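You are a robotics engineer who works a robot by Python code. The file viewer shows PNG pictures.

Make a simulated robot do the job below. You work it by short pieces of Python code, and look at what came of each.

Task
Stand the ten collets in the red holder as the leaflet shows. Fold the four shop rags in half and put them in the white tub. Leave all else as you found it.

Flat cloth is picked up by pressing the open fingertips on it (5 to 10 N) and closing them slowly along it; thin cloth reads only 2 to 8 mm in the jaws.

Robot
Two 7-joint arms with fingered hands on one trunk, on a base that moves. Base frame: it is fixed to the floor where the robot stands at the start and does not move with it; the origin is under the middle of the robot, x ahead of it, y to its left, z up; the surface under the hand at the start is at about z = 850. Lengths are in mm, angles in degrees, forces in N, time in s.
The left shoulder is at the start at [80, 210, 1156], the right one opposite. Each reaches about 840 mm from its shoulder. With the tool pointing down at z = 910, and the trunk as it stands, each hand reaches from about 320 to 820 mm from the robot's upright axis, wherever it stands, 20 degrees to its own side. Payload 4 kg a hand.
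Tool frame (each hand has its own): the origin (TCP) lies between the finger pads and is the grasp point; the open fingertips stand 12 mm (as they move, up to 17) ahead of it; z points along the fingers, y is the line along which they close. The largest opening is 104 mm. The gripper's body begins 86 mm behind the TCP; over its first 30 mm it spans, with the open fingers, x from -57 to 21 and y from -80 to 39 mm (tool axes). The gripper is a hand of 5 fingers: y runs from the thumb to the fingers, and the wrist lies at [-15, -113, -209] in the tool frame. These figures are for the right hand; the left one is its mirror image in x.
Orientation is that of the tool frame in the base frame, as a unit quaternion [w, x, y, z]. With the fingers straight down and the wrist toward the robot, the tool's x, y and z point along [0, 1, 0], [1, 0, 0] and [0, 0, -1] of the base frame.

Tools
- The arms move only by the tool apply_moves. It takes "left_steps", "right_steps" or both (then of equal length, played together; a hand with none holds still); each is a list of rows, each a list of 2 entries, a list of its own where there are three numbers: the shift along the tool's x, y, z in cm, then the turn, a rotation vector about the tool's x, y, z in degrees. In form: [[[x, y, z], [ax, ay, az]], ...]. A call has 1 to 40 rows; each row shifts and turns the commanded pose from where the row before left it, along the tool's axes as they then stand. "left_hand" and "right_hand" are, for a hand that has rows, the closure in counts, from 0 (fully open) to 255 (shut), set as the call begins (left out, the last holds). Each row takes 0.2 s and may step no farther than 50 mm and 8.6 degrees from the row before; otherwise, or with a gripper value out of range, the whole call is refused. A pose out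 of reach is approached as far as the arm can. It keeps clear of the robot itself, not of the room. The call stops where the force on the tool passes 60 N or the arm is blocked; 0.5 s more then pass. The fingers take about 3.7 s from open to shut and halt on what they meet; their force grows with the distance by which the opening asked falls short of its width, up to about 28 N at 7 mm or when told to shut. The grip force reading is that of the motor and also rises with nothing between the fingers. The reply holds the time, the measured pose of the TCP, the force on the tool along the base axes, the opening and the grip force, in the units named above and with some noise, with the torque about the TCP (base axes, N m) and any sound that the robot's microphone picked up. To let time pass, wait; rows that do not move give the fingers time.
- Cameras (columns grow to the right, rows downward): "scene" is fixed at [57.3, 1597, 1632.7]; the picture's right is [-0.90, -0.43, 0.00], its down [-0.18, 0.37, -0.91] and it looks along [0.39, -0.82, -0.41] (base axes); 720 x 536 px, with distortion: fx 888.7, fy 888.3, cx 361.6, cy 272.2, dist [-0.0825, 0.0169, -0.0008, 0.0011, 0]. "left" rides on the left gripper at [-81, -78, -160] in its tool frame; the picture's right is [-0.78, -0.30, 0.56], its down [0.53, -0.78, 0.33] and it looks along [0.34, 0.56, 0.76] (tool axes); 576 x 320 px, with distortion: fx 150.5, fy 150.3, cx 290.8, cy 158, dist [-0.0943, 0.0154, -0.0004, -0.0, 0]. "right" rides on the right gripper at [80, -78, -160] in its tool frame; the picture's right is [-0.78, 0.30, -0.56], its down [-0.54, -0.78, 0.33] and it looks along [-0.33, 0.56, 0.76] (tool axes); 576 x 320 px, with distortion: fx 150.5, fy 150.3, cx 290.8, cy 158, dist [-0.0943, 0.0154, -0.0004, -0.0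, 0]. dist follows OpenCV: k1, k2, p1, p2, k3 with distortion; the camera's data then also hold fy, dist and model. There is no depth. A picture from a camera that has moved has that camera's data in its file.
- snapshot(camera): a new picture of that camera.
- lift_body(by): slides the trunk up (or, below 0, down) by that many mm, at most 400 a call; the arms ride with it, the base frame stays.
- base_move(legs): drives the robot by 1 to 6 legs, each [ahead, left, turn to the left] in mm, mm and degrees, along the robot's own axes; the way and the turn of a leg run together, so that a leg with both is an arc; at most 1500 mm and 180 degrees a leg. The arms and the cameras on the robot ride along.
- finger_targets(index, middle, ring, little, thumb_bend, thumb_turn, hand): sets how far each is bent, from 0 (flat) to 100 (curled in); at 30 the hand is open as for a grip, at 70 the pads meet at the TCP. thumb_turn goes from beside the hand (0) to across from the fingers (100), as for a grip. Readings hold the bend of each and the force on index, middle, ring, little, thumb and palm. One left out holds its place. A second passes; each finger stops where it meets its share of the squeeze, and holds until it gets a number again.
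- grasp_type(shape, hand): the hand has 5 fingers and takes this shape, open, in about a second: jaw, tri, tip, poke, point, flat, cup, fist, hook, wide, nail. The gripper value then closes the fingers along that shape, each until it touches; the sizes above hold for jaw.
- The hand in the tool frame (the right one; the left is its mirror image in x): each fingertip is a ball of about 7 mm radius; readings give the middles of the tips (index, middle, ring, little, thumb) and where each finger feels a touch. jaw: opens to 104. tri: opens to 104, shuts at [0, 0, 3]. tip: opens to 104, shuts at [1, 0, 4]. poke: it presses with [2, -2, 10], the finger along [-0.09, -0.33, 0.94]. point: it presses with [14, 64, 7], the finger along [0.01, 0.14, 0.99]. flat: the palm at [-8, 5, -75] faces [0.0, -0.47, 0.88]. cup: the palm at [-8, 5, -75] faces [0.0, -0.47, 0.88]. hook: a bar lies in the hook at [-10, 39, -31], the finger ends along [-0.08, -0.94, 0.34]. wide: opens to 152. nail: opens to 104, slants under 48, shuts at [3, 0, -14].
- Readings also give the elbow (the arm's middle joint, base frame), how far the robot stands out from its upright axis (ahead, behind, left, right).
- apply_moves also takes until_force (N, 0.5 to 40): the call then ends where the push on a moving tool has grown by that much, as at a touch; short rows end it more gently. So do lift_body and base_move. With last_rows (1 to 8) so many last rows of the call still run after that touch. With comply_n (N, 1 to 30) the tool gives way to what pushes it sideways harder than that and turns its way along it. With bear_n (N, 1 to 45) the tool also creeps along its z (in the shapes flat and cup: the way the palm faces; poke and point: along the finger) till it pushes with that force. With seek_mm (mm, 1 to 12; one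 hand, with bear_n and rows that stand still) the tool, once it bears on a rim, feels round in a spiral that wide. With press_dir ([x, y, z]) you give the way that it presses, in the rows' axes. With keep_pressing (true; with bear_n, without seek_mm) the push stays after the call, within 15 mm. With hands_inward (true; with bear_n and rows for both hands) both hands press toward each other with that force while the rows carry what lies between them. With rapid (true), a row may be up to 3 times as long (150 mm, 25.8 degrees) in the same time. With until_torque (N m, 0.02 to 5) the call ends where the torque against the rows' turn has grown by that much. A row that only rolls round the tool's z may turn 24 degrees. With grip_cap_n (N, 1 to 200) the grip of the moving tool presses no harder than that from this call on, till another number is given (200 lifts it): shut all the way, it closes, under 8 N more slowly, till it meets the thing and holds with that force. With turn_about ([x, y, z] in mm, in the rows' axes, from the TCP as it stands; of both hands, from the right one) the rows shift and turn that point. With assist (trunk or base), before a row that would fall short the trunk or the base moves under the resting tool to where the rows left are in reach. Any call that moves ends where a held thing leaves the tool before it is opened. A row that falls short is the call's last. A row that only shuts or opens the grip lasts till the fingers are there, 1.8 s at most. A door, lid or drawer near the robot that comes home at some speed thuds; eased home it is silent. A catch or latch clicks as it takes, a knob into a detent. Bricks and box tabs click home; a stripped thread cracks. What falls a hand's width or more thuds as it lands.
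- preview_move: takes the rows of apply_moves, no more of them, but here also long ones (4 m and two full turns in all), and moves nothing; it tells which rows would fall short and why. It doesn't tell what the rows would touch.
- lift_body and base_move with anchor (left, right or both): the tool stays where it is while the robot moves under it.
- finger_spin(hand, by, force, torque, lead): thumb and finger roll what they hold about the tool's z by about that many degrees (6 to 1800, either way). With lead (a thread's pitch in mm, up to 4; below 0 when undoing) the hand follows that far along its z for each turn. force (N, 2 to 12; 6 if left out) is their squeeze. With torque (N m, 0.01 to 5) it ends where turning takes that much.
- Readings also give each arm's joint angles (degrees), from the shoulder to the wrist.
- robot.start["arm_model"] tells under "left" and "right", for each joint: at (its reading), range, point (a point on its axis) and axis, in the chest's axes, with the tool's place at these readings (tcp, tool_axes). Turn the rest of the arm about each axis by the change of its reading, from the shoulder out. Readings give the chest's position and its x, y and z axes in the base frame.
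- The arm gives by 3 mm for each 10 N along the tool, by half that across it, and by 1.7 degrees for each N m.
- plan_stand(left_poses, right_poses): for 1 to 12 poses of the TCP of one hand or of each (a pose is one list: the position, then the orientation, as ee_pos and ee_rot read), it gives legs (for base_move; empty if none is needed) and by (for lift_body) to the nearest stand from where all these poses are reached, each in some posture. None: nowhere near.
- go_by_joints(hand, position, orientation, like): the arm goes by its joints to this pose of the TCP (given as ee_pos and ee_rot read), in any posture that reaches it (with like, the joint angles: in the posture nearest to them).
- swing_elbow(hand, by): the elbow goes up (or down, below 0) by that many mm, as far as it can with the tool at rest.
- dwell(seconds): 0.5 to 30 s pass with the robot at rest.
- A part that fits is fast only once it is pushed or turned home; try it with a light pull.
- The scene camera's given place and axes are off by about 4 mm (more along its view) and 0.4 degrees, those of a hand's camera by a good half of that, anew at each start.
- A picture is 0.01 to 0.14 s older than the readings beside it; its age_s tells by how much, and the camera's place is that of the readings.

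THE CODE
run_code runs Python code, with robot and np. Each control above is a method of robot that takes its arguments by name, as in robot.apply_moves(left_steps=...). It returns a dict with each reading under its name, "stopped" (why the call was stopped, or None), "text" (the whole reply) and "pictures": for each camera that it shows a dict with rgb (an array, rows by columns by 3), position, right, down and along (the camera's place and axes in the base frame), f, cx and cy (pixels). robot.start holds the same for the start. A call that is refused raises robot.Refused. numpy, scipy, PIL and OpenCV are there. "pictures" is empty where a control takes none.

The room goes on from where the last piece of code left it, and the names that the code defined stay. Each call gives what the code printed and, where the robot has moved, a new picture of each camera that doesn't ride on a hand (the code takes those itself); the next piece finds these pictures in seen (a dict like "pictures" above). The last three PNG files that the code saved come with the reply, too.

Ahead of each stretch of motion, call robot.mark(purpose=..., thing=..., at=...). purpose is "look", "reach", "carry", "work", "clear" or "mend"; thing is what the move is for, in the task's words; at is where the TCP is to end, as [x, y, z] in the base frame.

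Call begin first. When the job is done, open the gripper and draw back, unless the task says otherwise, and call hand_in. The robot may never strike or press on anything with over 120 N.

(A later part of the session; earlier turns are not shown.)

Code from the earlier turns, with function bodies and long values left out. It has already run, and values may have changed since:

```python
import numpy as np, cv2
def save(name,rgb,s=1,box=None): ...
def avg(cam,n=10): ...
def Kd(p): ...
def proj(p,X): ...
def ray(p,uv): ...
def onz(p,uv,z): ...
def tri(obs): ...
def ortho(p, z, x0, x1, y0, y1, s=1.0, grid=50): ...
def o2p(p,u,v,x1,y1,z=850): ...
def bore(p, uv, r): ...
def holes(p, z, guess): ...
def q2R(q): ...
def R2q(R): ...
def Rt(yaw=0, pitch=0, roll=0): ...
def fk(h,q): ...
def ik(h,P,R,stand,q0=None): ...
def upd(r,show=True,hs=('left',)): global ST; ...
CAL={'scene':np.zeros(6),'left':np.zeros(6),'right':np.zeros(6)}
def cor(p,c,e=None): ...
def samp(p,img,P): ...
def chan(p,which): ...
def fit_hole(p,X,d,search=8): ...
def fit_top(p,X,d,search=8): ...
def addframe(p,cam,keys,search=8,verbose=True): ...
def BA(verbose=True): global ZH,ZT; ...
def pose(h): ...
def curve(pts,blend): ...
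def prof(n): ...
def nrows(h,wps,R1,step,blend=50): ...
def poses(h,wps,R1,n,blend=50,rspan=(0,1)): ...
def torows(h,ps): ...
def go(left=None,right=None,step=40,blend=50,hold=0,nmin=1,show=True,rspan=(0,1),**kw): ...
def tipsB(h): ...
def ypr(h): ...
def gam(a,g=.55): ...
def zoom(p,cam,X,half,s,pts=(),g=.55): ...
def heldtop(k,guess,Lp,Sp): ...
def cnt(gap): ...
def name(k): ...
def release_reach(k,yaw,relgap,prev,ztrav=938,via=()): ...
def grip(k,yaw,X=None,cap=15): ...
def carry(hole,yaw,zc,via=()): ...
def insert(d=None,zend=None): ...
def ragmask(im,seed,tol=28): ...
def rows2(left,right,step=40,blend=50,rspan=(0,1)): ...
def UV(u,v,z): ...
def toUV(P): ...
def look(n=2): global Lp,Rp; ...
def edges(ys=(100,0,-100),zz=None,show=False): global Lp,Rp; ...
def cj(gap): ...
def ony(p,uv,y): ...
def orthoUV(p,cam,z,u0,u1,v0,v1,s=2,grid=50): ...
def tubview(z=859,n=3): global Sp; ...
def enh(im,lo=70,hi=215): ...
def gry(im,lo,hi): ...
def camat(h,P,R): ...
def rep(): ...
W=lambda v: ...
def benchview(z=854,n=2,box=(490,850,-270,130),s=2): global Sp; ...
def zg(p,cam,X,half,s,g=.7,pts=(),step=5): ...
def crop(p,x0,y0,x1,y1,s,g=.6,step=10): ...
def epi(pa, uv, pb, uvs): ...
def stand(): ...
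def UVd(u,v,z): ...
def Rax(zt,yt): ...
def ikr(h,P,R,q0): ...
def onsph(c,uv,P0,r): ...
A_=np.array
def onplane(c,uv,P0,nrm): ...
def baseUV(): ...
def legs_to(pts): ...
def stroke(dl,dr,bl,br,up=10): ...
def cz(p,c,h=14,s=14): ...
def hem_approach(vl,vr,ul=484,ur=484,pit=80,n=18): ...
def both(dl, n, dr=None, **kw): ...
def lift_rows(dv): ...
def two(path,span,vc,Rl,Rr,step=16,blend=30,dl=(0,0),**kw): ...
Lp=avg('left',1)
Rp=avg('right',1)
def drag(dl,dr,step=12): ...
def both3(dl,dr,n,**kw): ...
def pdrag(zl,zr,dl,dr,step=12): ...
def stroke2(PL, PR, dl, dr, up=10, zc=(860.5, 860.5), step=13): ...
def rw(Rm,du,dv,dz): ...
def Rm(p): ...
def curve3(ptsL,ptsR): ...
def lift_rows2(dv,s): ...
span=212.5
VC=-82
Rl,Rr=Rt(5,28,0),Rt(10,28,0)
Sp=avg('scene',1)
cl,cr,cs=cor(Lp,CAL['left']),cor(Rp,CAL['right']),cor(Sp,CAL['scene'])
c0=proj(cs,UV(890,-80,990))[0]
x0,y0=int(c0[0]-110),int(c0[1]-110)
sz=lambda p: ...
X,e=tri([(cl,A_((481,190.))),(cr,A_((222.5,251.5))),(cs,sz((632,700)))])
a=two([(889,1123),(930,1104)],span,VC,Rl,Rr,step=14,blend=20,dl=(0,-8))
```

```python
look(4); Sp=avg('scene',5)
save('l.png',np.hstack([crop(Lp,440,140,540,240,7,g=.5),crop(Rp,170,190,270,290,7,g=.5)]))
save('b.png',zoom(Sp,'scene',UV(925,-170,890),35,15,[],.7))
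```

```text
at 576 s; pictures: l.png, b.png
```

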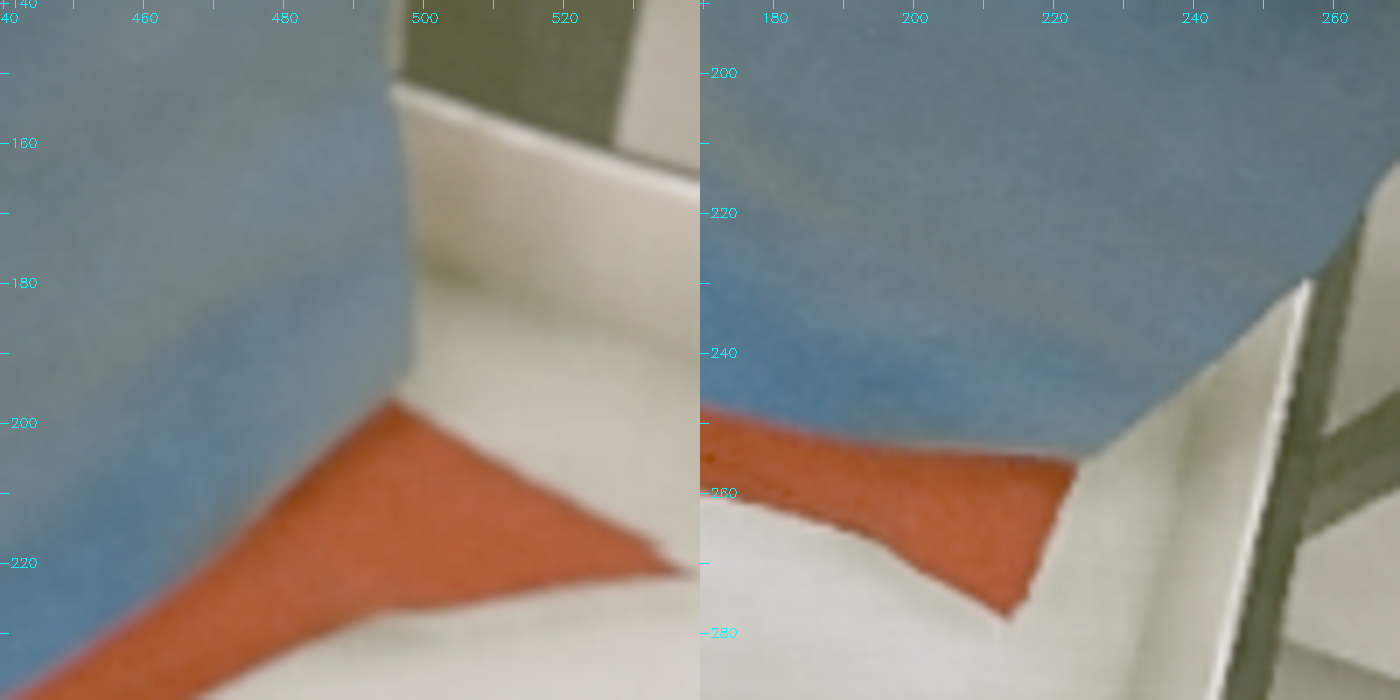

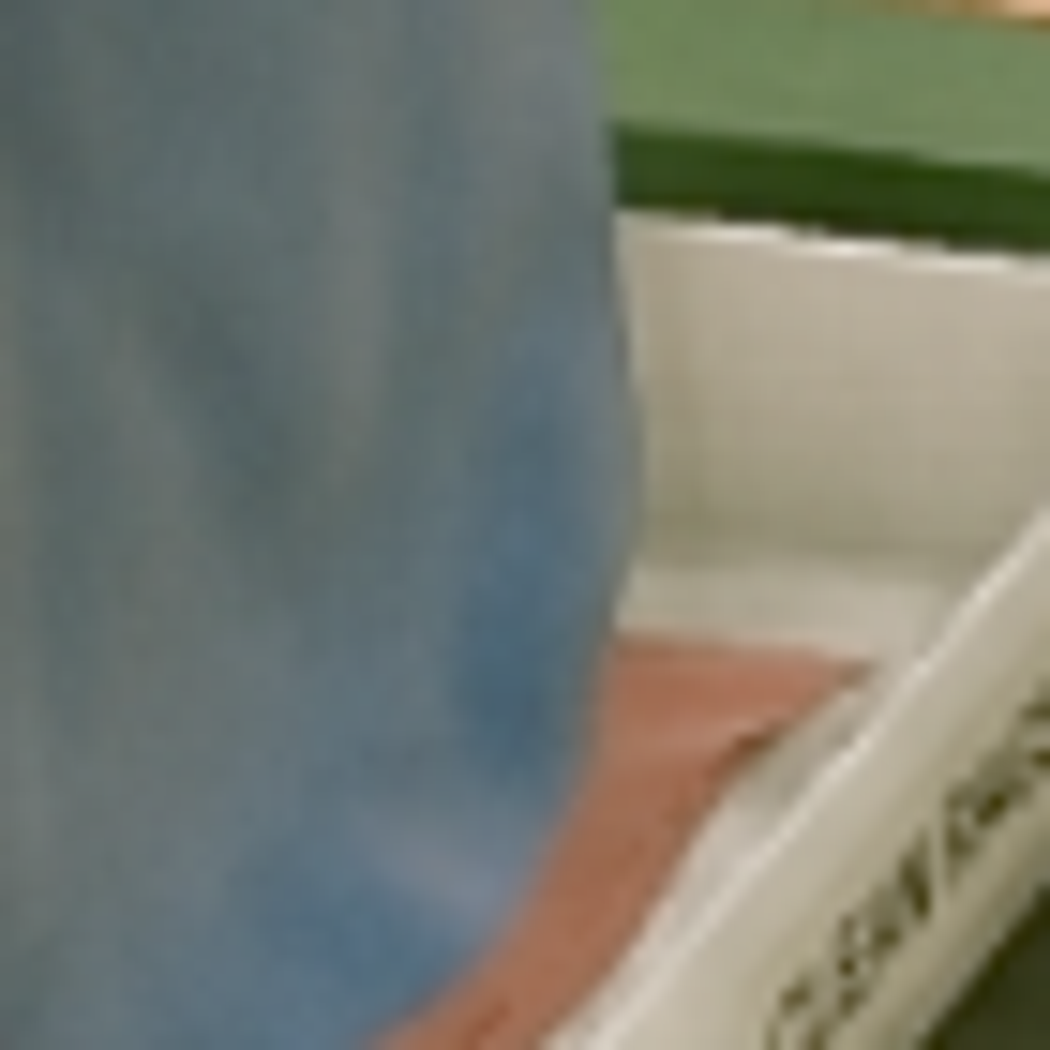

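```python
robot.mark(purpose='mend',thing='blue shop rag',at=UV(945,-188,1122).tolist())
a=both3([(12,0,1)],[(14,0,18)],4)
r=upd(robot.apply_moves(**a),hs=('left','right'))
print(toUV(pose('left')[0]),toUV(pose('right')[0]))
tubview(863,2)
save('b.png',zoom(Sp,'scene',UV(925,-100,910),60,9,[],.8))
```

```text
t=577.0 stop=None | left p=[931.8, 138.9, 1097.7] F=[-0.7, 0.3, 3.6] gap=0.0 gf=10.1 ff=[0.0, 0.0, 0.0, 0.0, 0.0, 0.0] | right p=[959.5, -71.9, 1121.6] F=[0.6, 0.2, -0.1] gap=0.0 gf=9.7 ff=[0.0, 0.0, 0.1, 0.0, 0.0, 0.0]
[ 941.7821559    24.30680628 1097.7       ] [ 943.58562671 -188.2977033  1121.6       ]
at 579 s; pictures: scene, l.png, a.png, b.png
```

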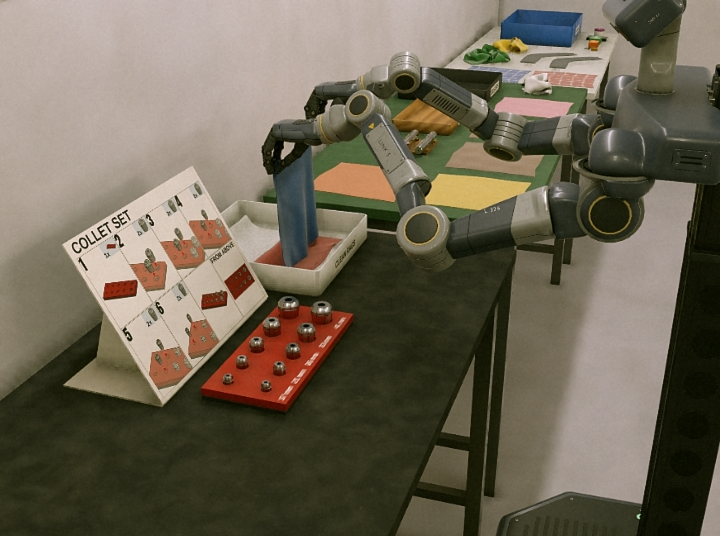

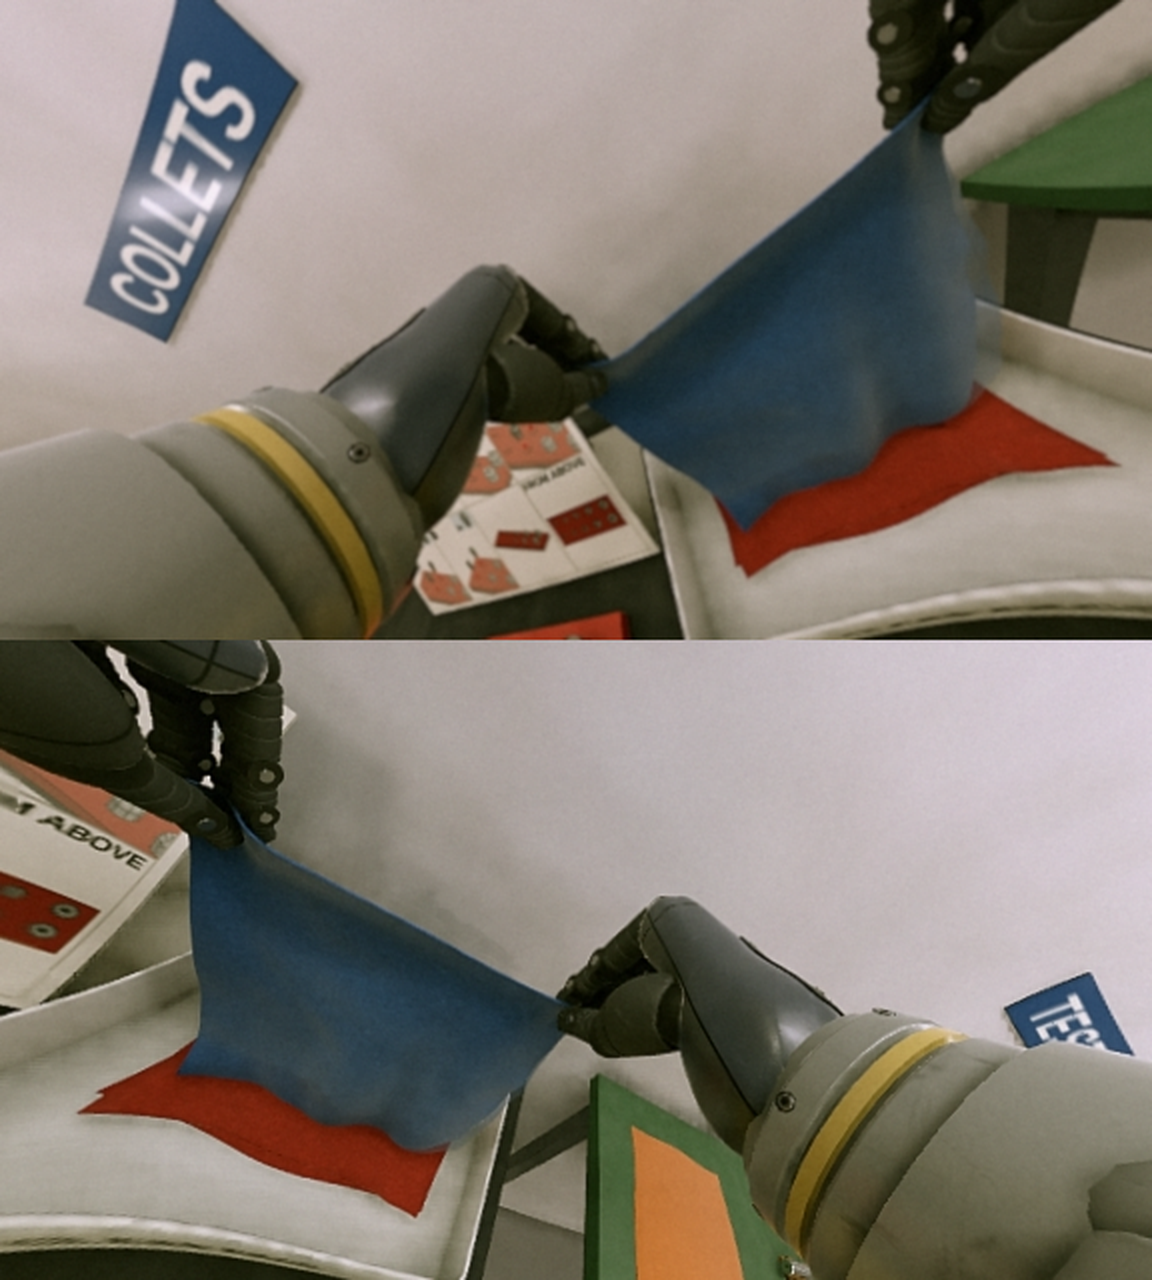

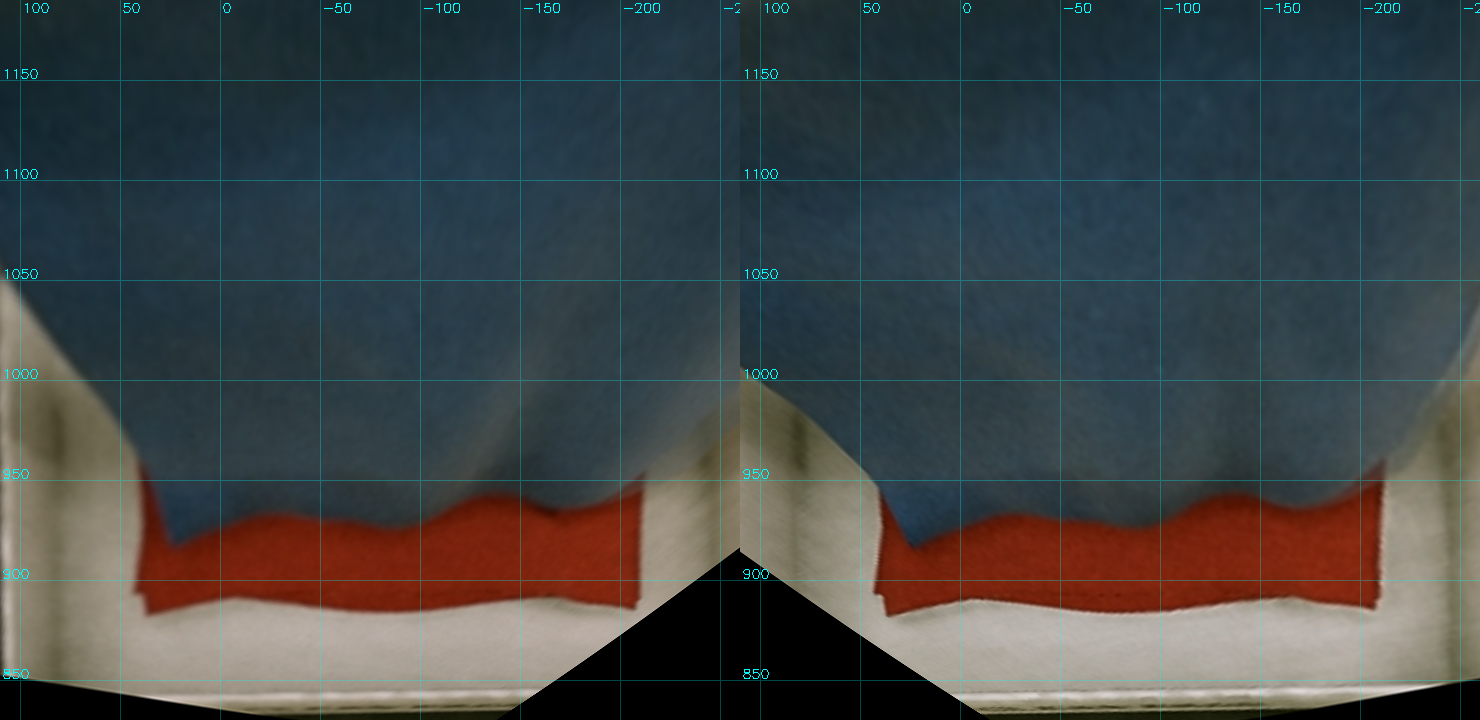

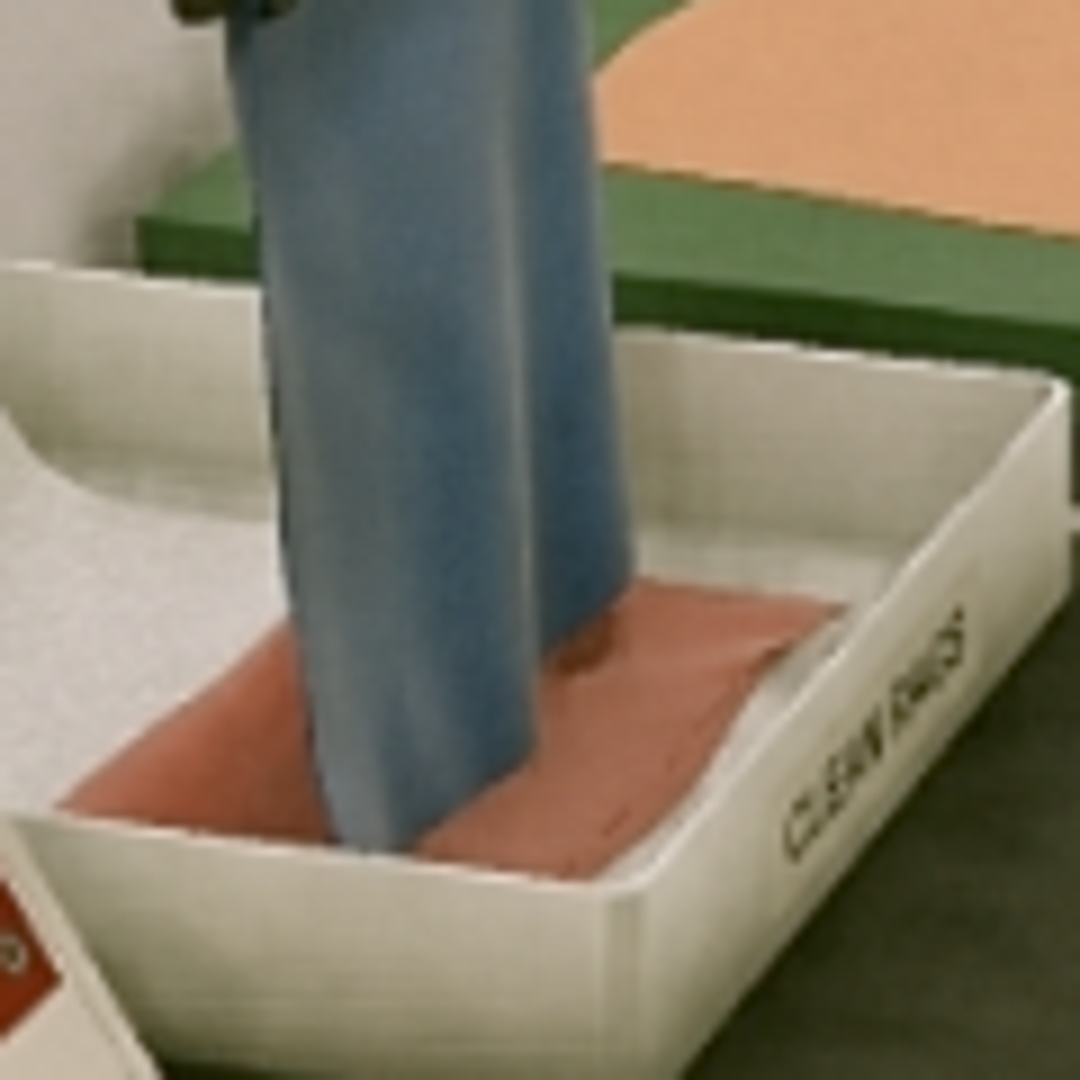

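```python
ims=[]
for i in range(3):
    look(1); ims.append(np.hstack([crop(Lp,340,30,540,290,3,g=.5),crop(Rp,70,60,300,320,3,g=.5)]))
    print(Lp.get('age_s'))
Sp=avg('scene',1)
save('l.png',np.vstack([ims[0],ims[2]]))
save('b.png',zoom(Sp,'scene',UV(935,-100,985),85,6,[],.7))
```

```text
0.034
0.034
0.034
at 579 s; pictures: l.png, b.png
```

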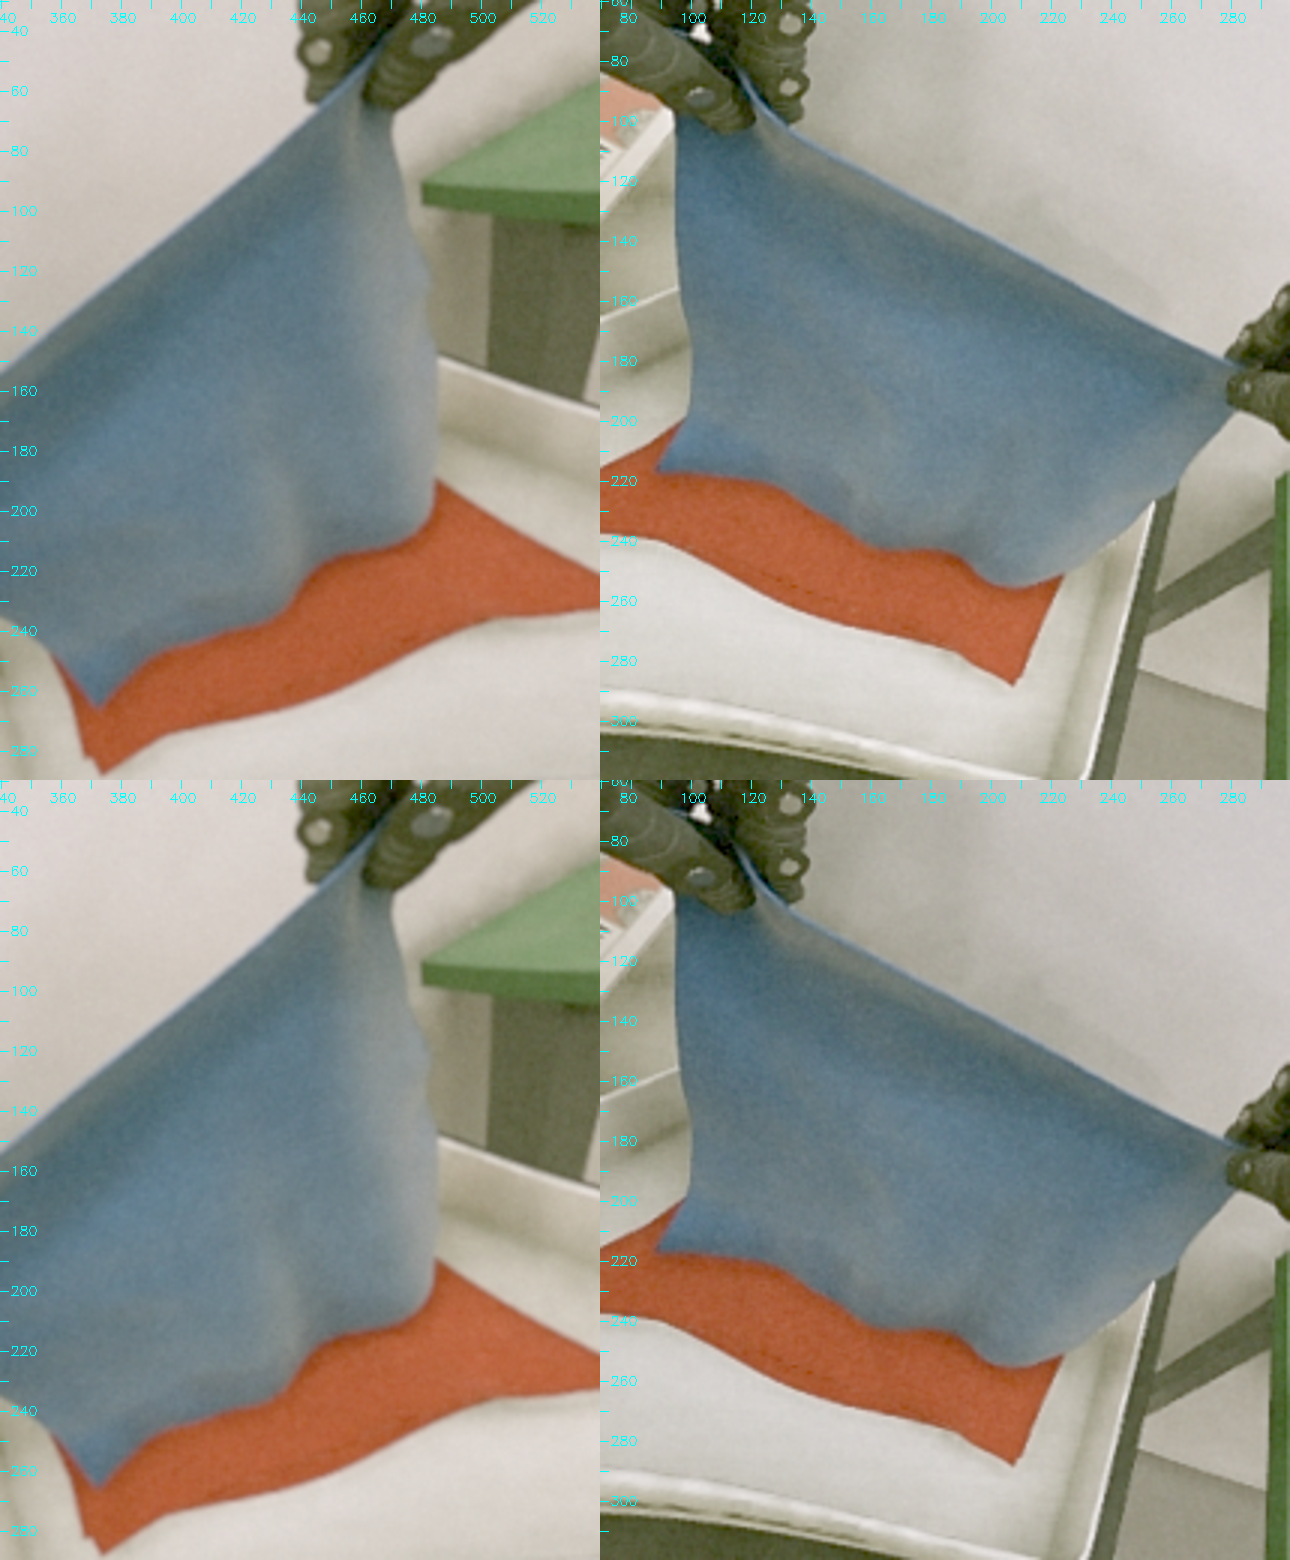

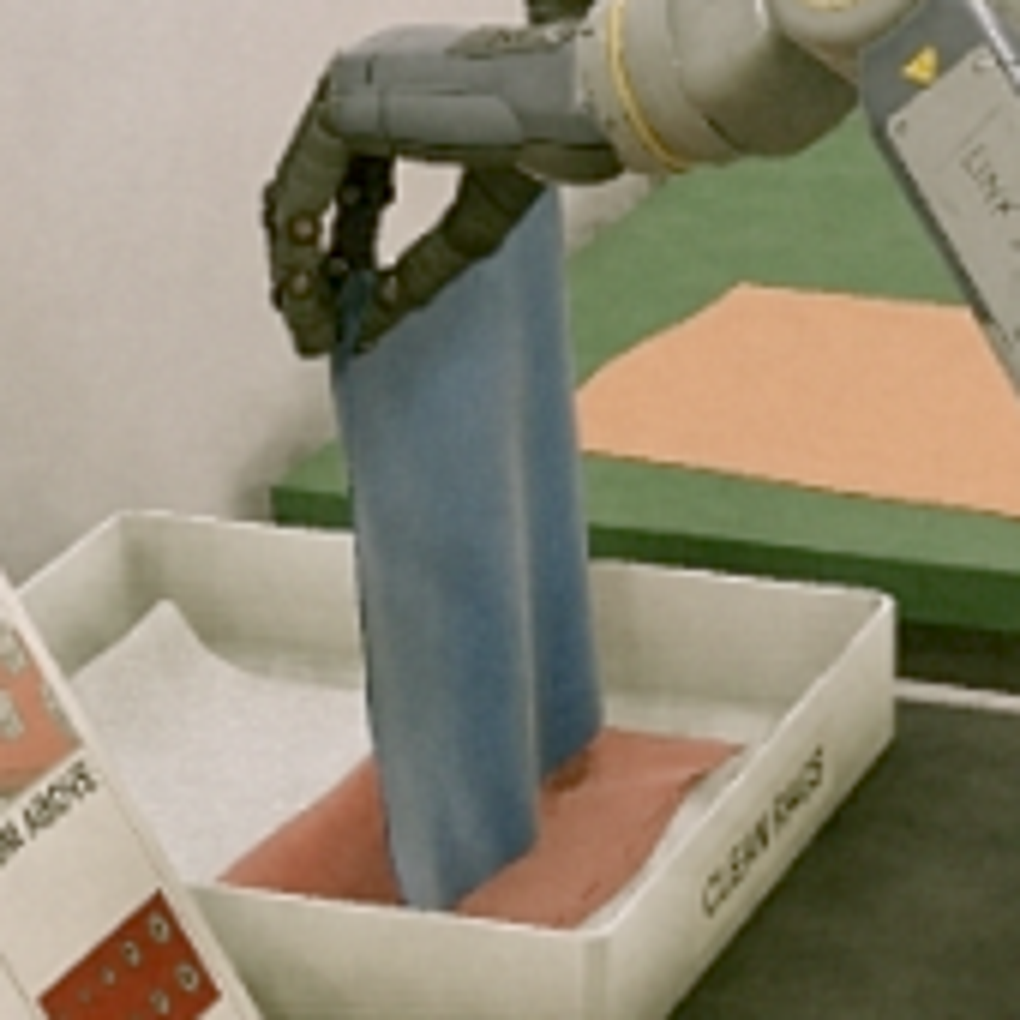

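```python
span=206; VC=-81
robot.mark(purpose='mend',thing='blue shop rag',at=UV(886,22,1130).tolist())
a=rows2(([UV(928,VC+span/2,1128),UV(884,VC+span/2,1130)],Rt(6,28,0)),([UV(928,VC-span/2,1135),UV(884,VC-span/2,1136)],Rt(7,28,0)),step=12,blend=20)
r=upd(robot.apply_moves(**a),hs=('left','right'))
print(toUV(pose('left')[0]),toUV(pose('right')[0]))
look(1); look(1); look(1); Sp=avg('scene',1)
save('l.png',np.vstack([gam(Lp['rgb'],.7),gam(Rp['rgb'],.7)]),2)
save('b.png',zoom(Sp,'scene',UV(890,-80,990),110,5,[],.9))
```

```text
t=580.8 stop=None | left p=[874.7, 129.5, 1130.4] F=[0.7, 2.4, 3.5] gap=0.0 gf=10.3 ff=[0.0, 0.0, 0.0, 0.0, 0.0, 0.1] | right p=[900.7, -75.1, 1136.8] F=[0.4, 0.3, 0.1] gap=0.0 gf=10.1 ff=[0.0, 0.0, 0.0, 0.0, 0.0, 0.1]
[ 883.96219881   21.93561196 1130.4       ] [ 884.83393109 -184.30793359 1136.8       ]
at 582 s; pictures: scene, l.png, b.png
```

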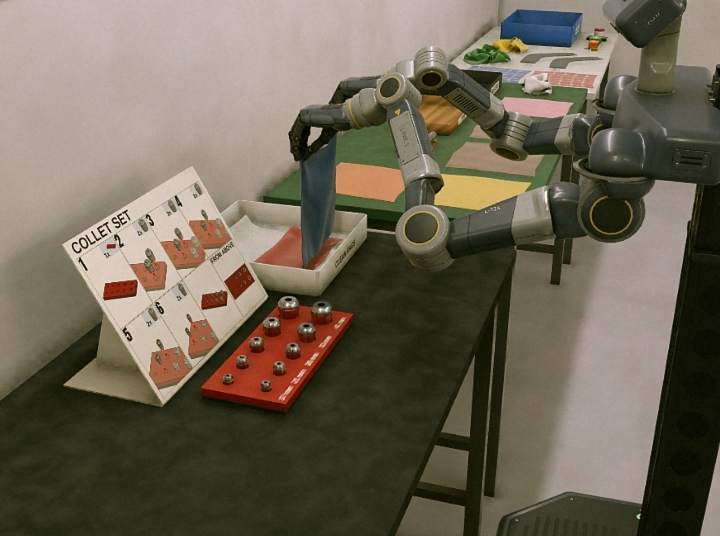

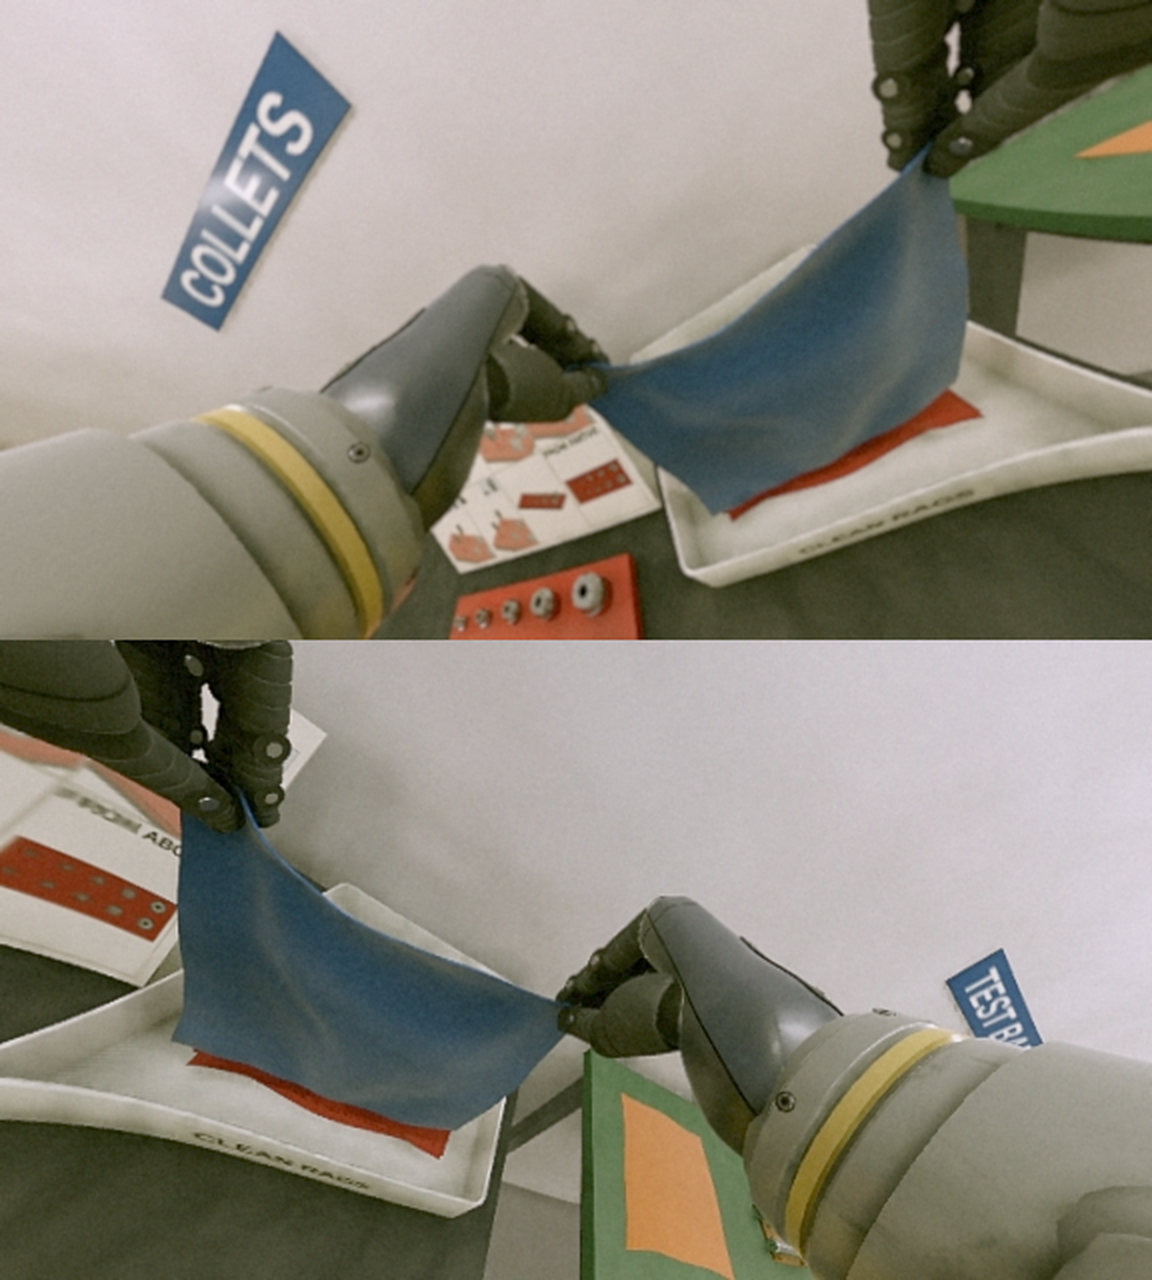

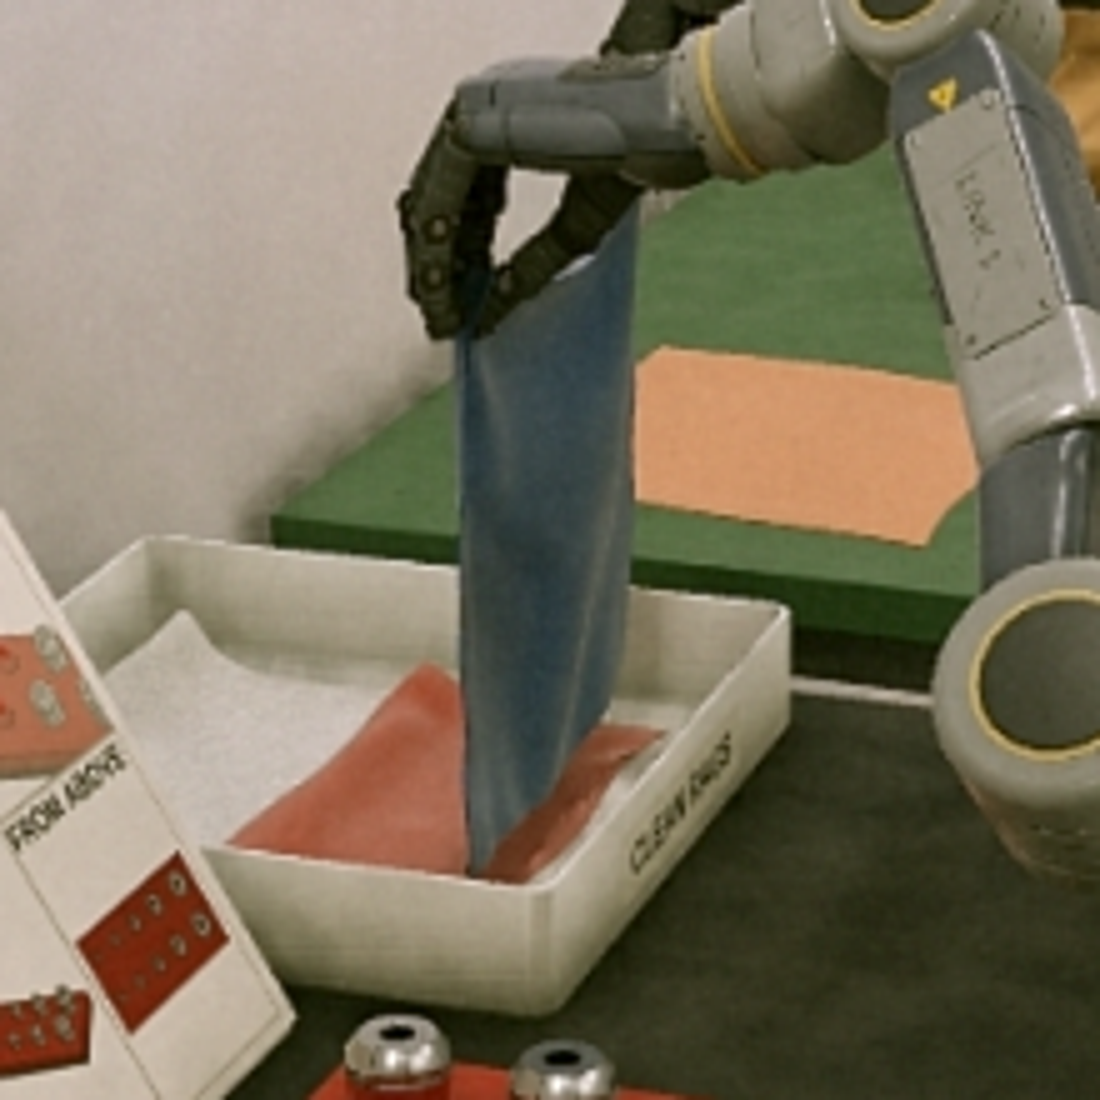

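```python
look(4); Sp=avg('scene',5)
cl,cr,cs=cor(Lp,CAL['left']),cor(Rp,CAL['right']),cor(Sp,CAL['scene'])
save('l.png',np.hstack([crop(Lp,430,130,510,230,9,g=.5),crop(Rp,190,190,270,290,9,g=.5)]))
c0=proj(cs,UV(900,-200,890))[0]; print(c0)
save('b.png',crop(Sp,int(c0[0])-40,int(c0[1])-40,int(c0[0])+20,int(c0[1])+45,12,g=.6))
```

```text
[334.57441963 226.66736429]
at 582 s; pictures: l.png, b.png
```

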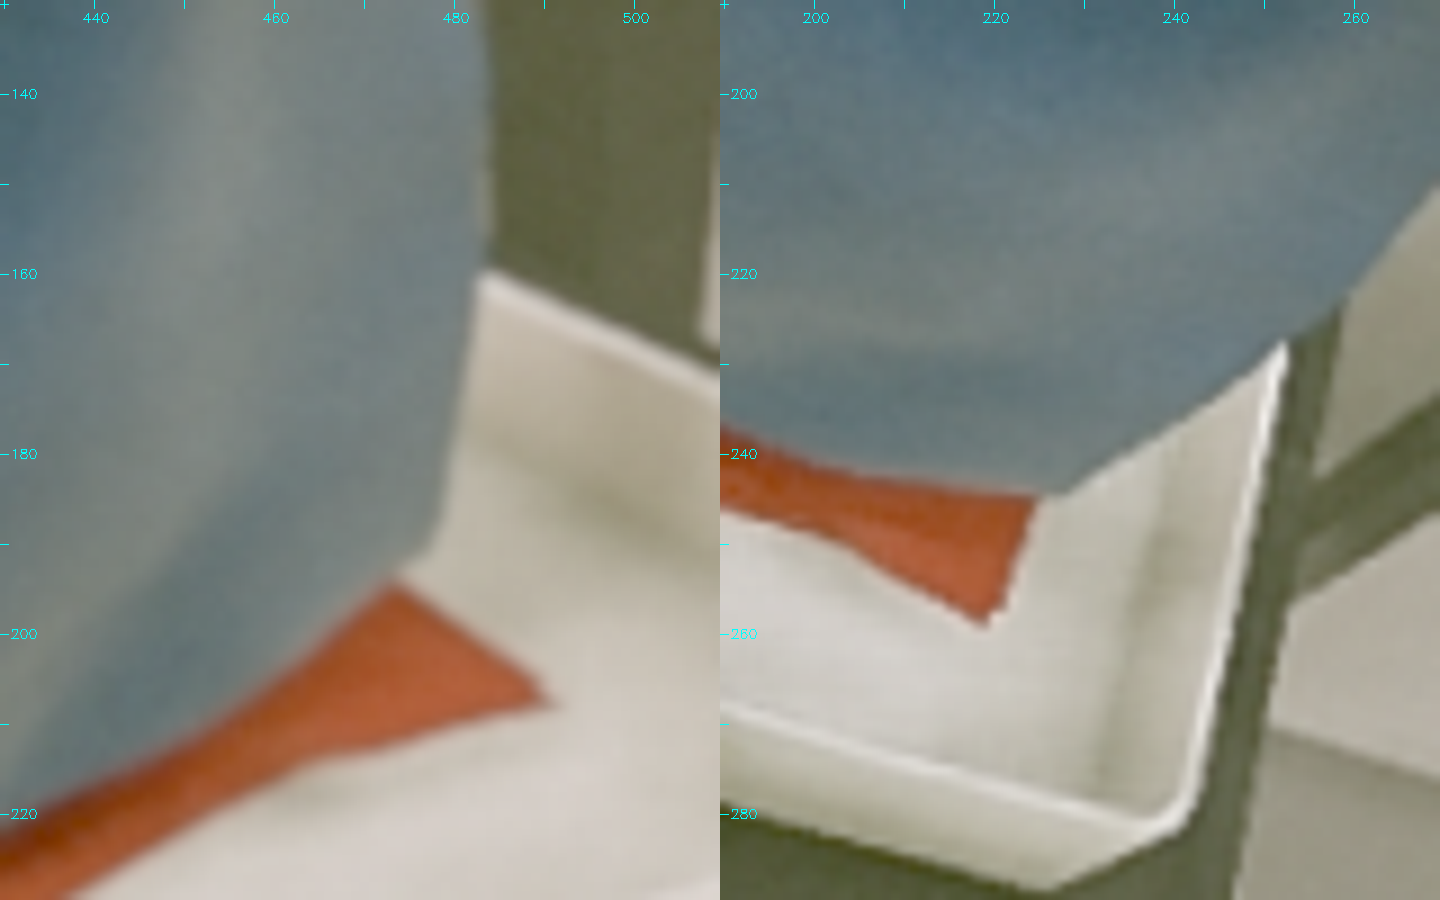

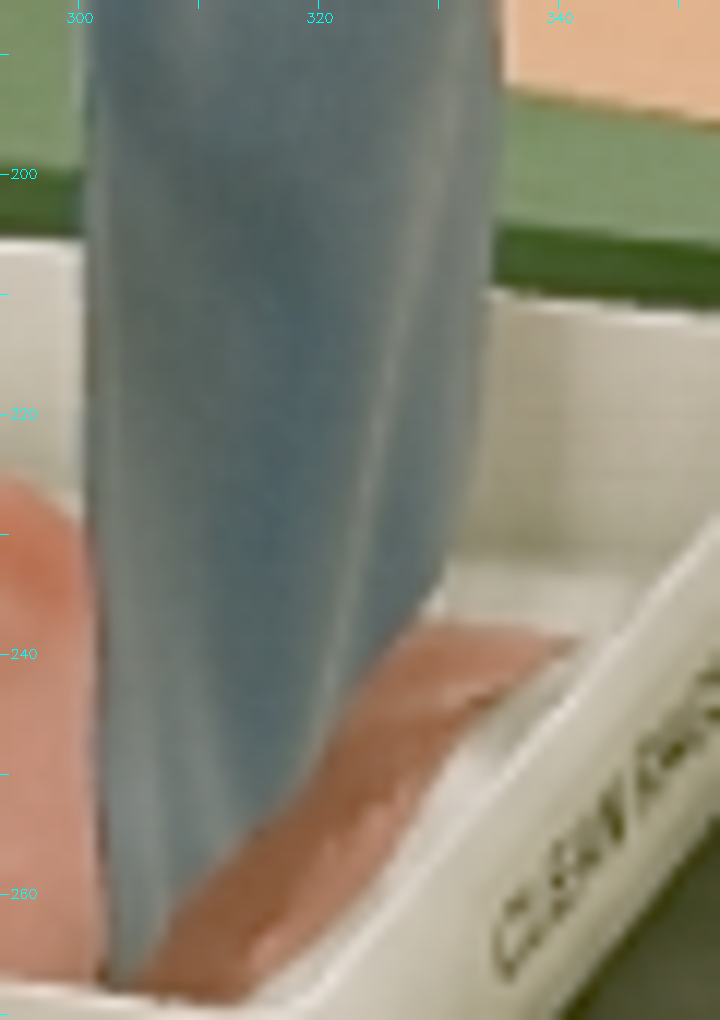

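```python
for obs in ([(cl,A_((477.5,190.))),(cr,A_((227.5,244.5)))],[(cl,A_((477.5,190.))),(cr,A_((227.5,244.5))),(cs,A_((330.3,234.5)))],[(cr,A_((227.5,244.5))),(cs,A_((330.3,234.5)))]):
    X,e=tri(obs); print(toUV(X).round(1),e)
# hem line from the right camera + scene silhouette
sc=np.array([(330.3,234.5),(324,241),(320,249),(318,252.5),(312,256),(307,262),(305,267)],float)
t=np.linspace(0,len(sc)-1,120); C=np.stack([np.interp(t,range(len(sc)),sc[:,i]) for i in(0,1)],1)
for uv in ((220,244),(203,242),(190,237),(170,231),(150,222),(125,211),(100,204),(87,200)):
    b=min(((np.abs(np.concatenate(e)).sum(),X) for X,e in (tri([(cr,A_(uv,float)),(cs,c)]) for c in C)),key=lambda z:z[0]); print(uv,toUV(b[1]).round(1),round(b[0],1))
```

```text
[ 902.9 -204.2  900.4] [array([-0.2, -0.2]), array([-0.1,  0.2])]
[ 919.5 -217.7  862.9] [array([-1.3,  1.1]), array([0.7, 1.2]), array([-0.9, -0.6])]
[ 918.6 -215.   863.6] [array([-0.3,  1. ]), array([-0.9, -0.4])]
(220, 244) [ 916.1 -197.4  863. ] 0.0
(203, 242) [ 895.5 -156.5  887.2] 0.0
(190, 237) [ 894.3 -128.5  888.7] 0.0
(170, 231) [889.9 -90.1 889.3] 0.0
(150, 222) [893.5 -50.  882. ] 0.1
(125, 211) [891.9  -4.8 884.8] 0.6
(100, 204) [879.9  26.  899.5] 1.5
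(87, 200) [874.9  39.7 906.3] 2.9
at 582 s; pictures: none, as the robot has not moved
```

```python
span=208; VC=-73
Rl,Rr=Rt(6,28,0),Rt(7,28,0)
robot.mark(purpose='work',thing='blue shop rag',at=UV(945,31,1086).tolist())
a=two([(888,1112),(925,1103),(946,1090)],span,VC,Rl,Rr,step=14,blend=14,dl=(0,-5))
r=upd(robot.apply_moves(**a),hs=('left','right'))
print(toUV(pose('left')[0]),toUV(pose('right')[0]))
look(1); tubview(863,2)
save('b.png',zoom(Sp,'scene',UV(925,-100,910),60,9,[],.8))
```

```text
t=584.1 stop=None | left p=[935.3, 146.3, 1084.7] F=[-0.1, 1.3, 4.2] gap=0.0 gf=10.0 ff=[0.0, 0.1, 0.0, 0.1, 0.0, 0.0] | right p=[960.4, -60.1, 1090.0] F=[0.2, -0.7, 0.4] gap=0.0 gf=9.6 ff=[0.0, 0.0, 0.0, 0.1, 0.0, 0.0]
[ 946.15790057   31.2251051  1084.7       ] [ 945.9169765  -176.69534112 1090.        ]
at 584 s; pictures: scene, l.png, a.png, b.png
```

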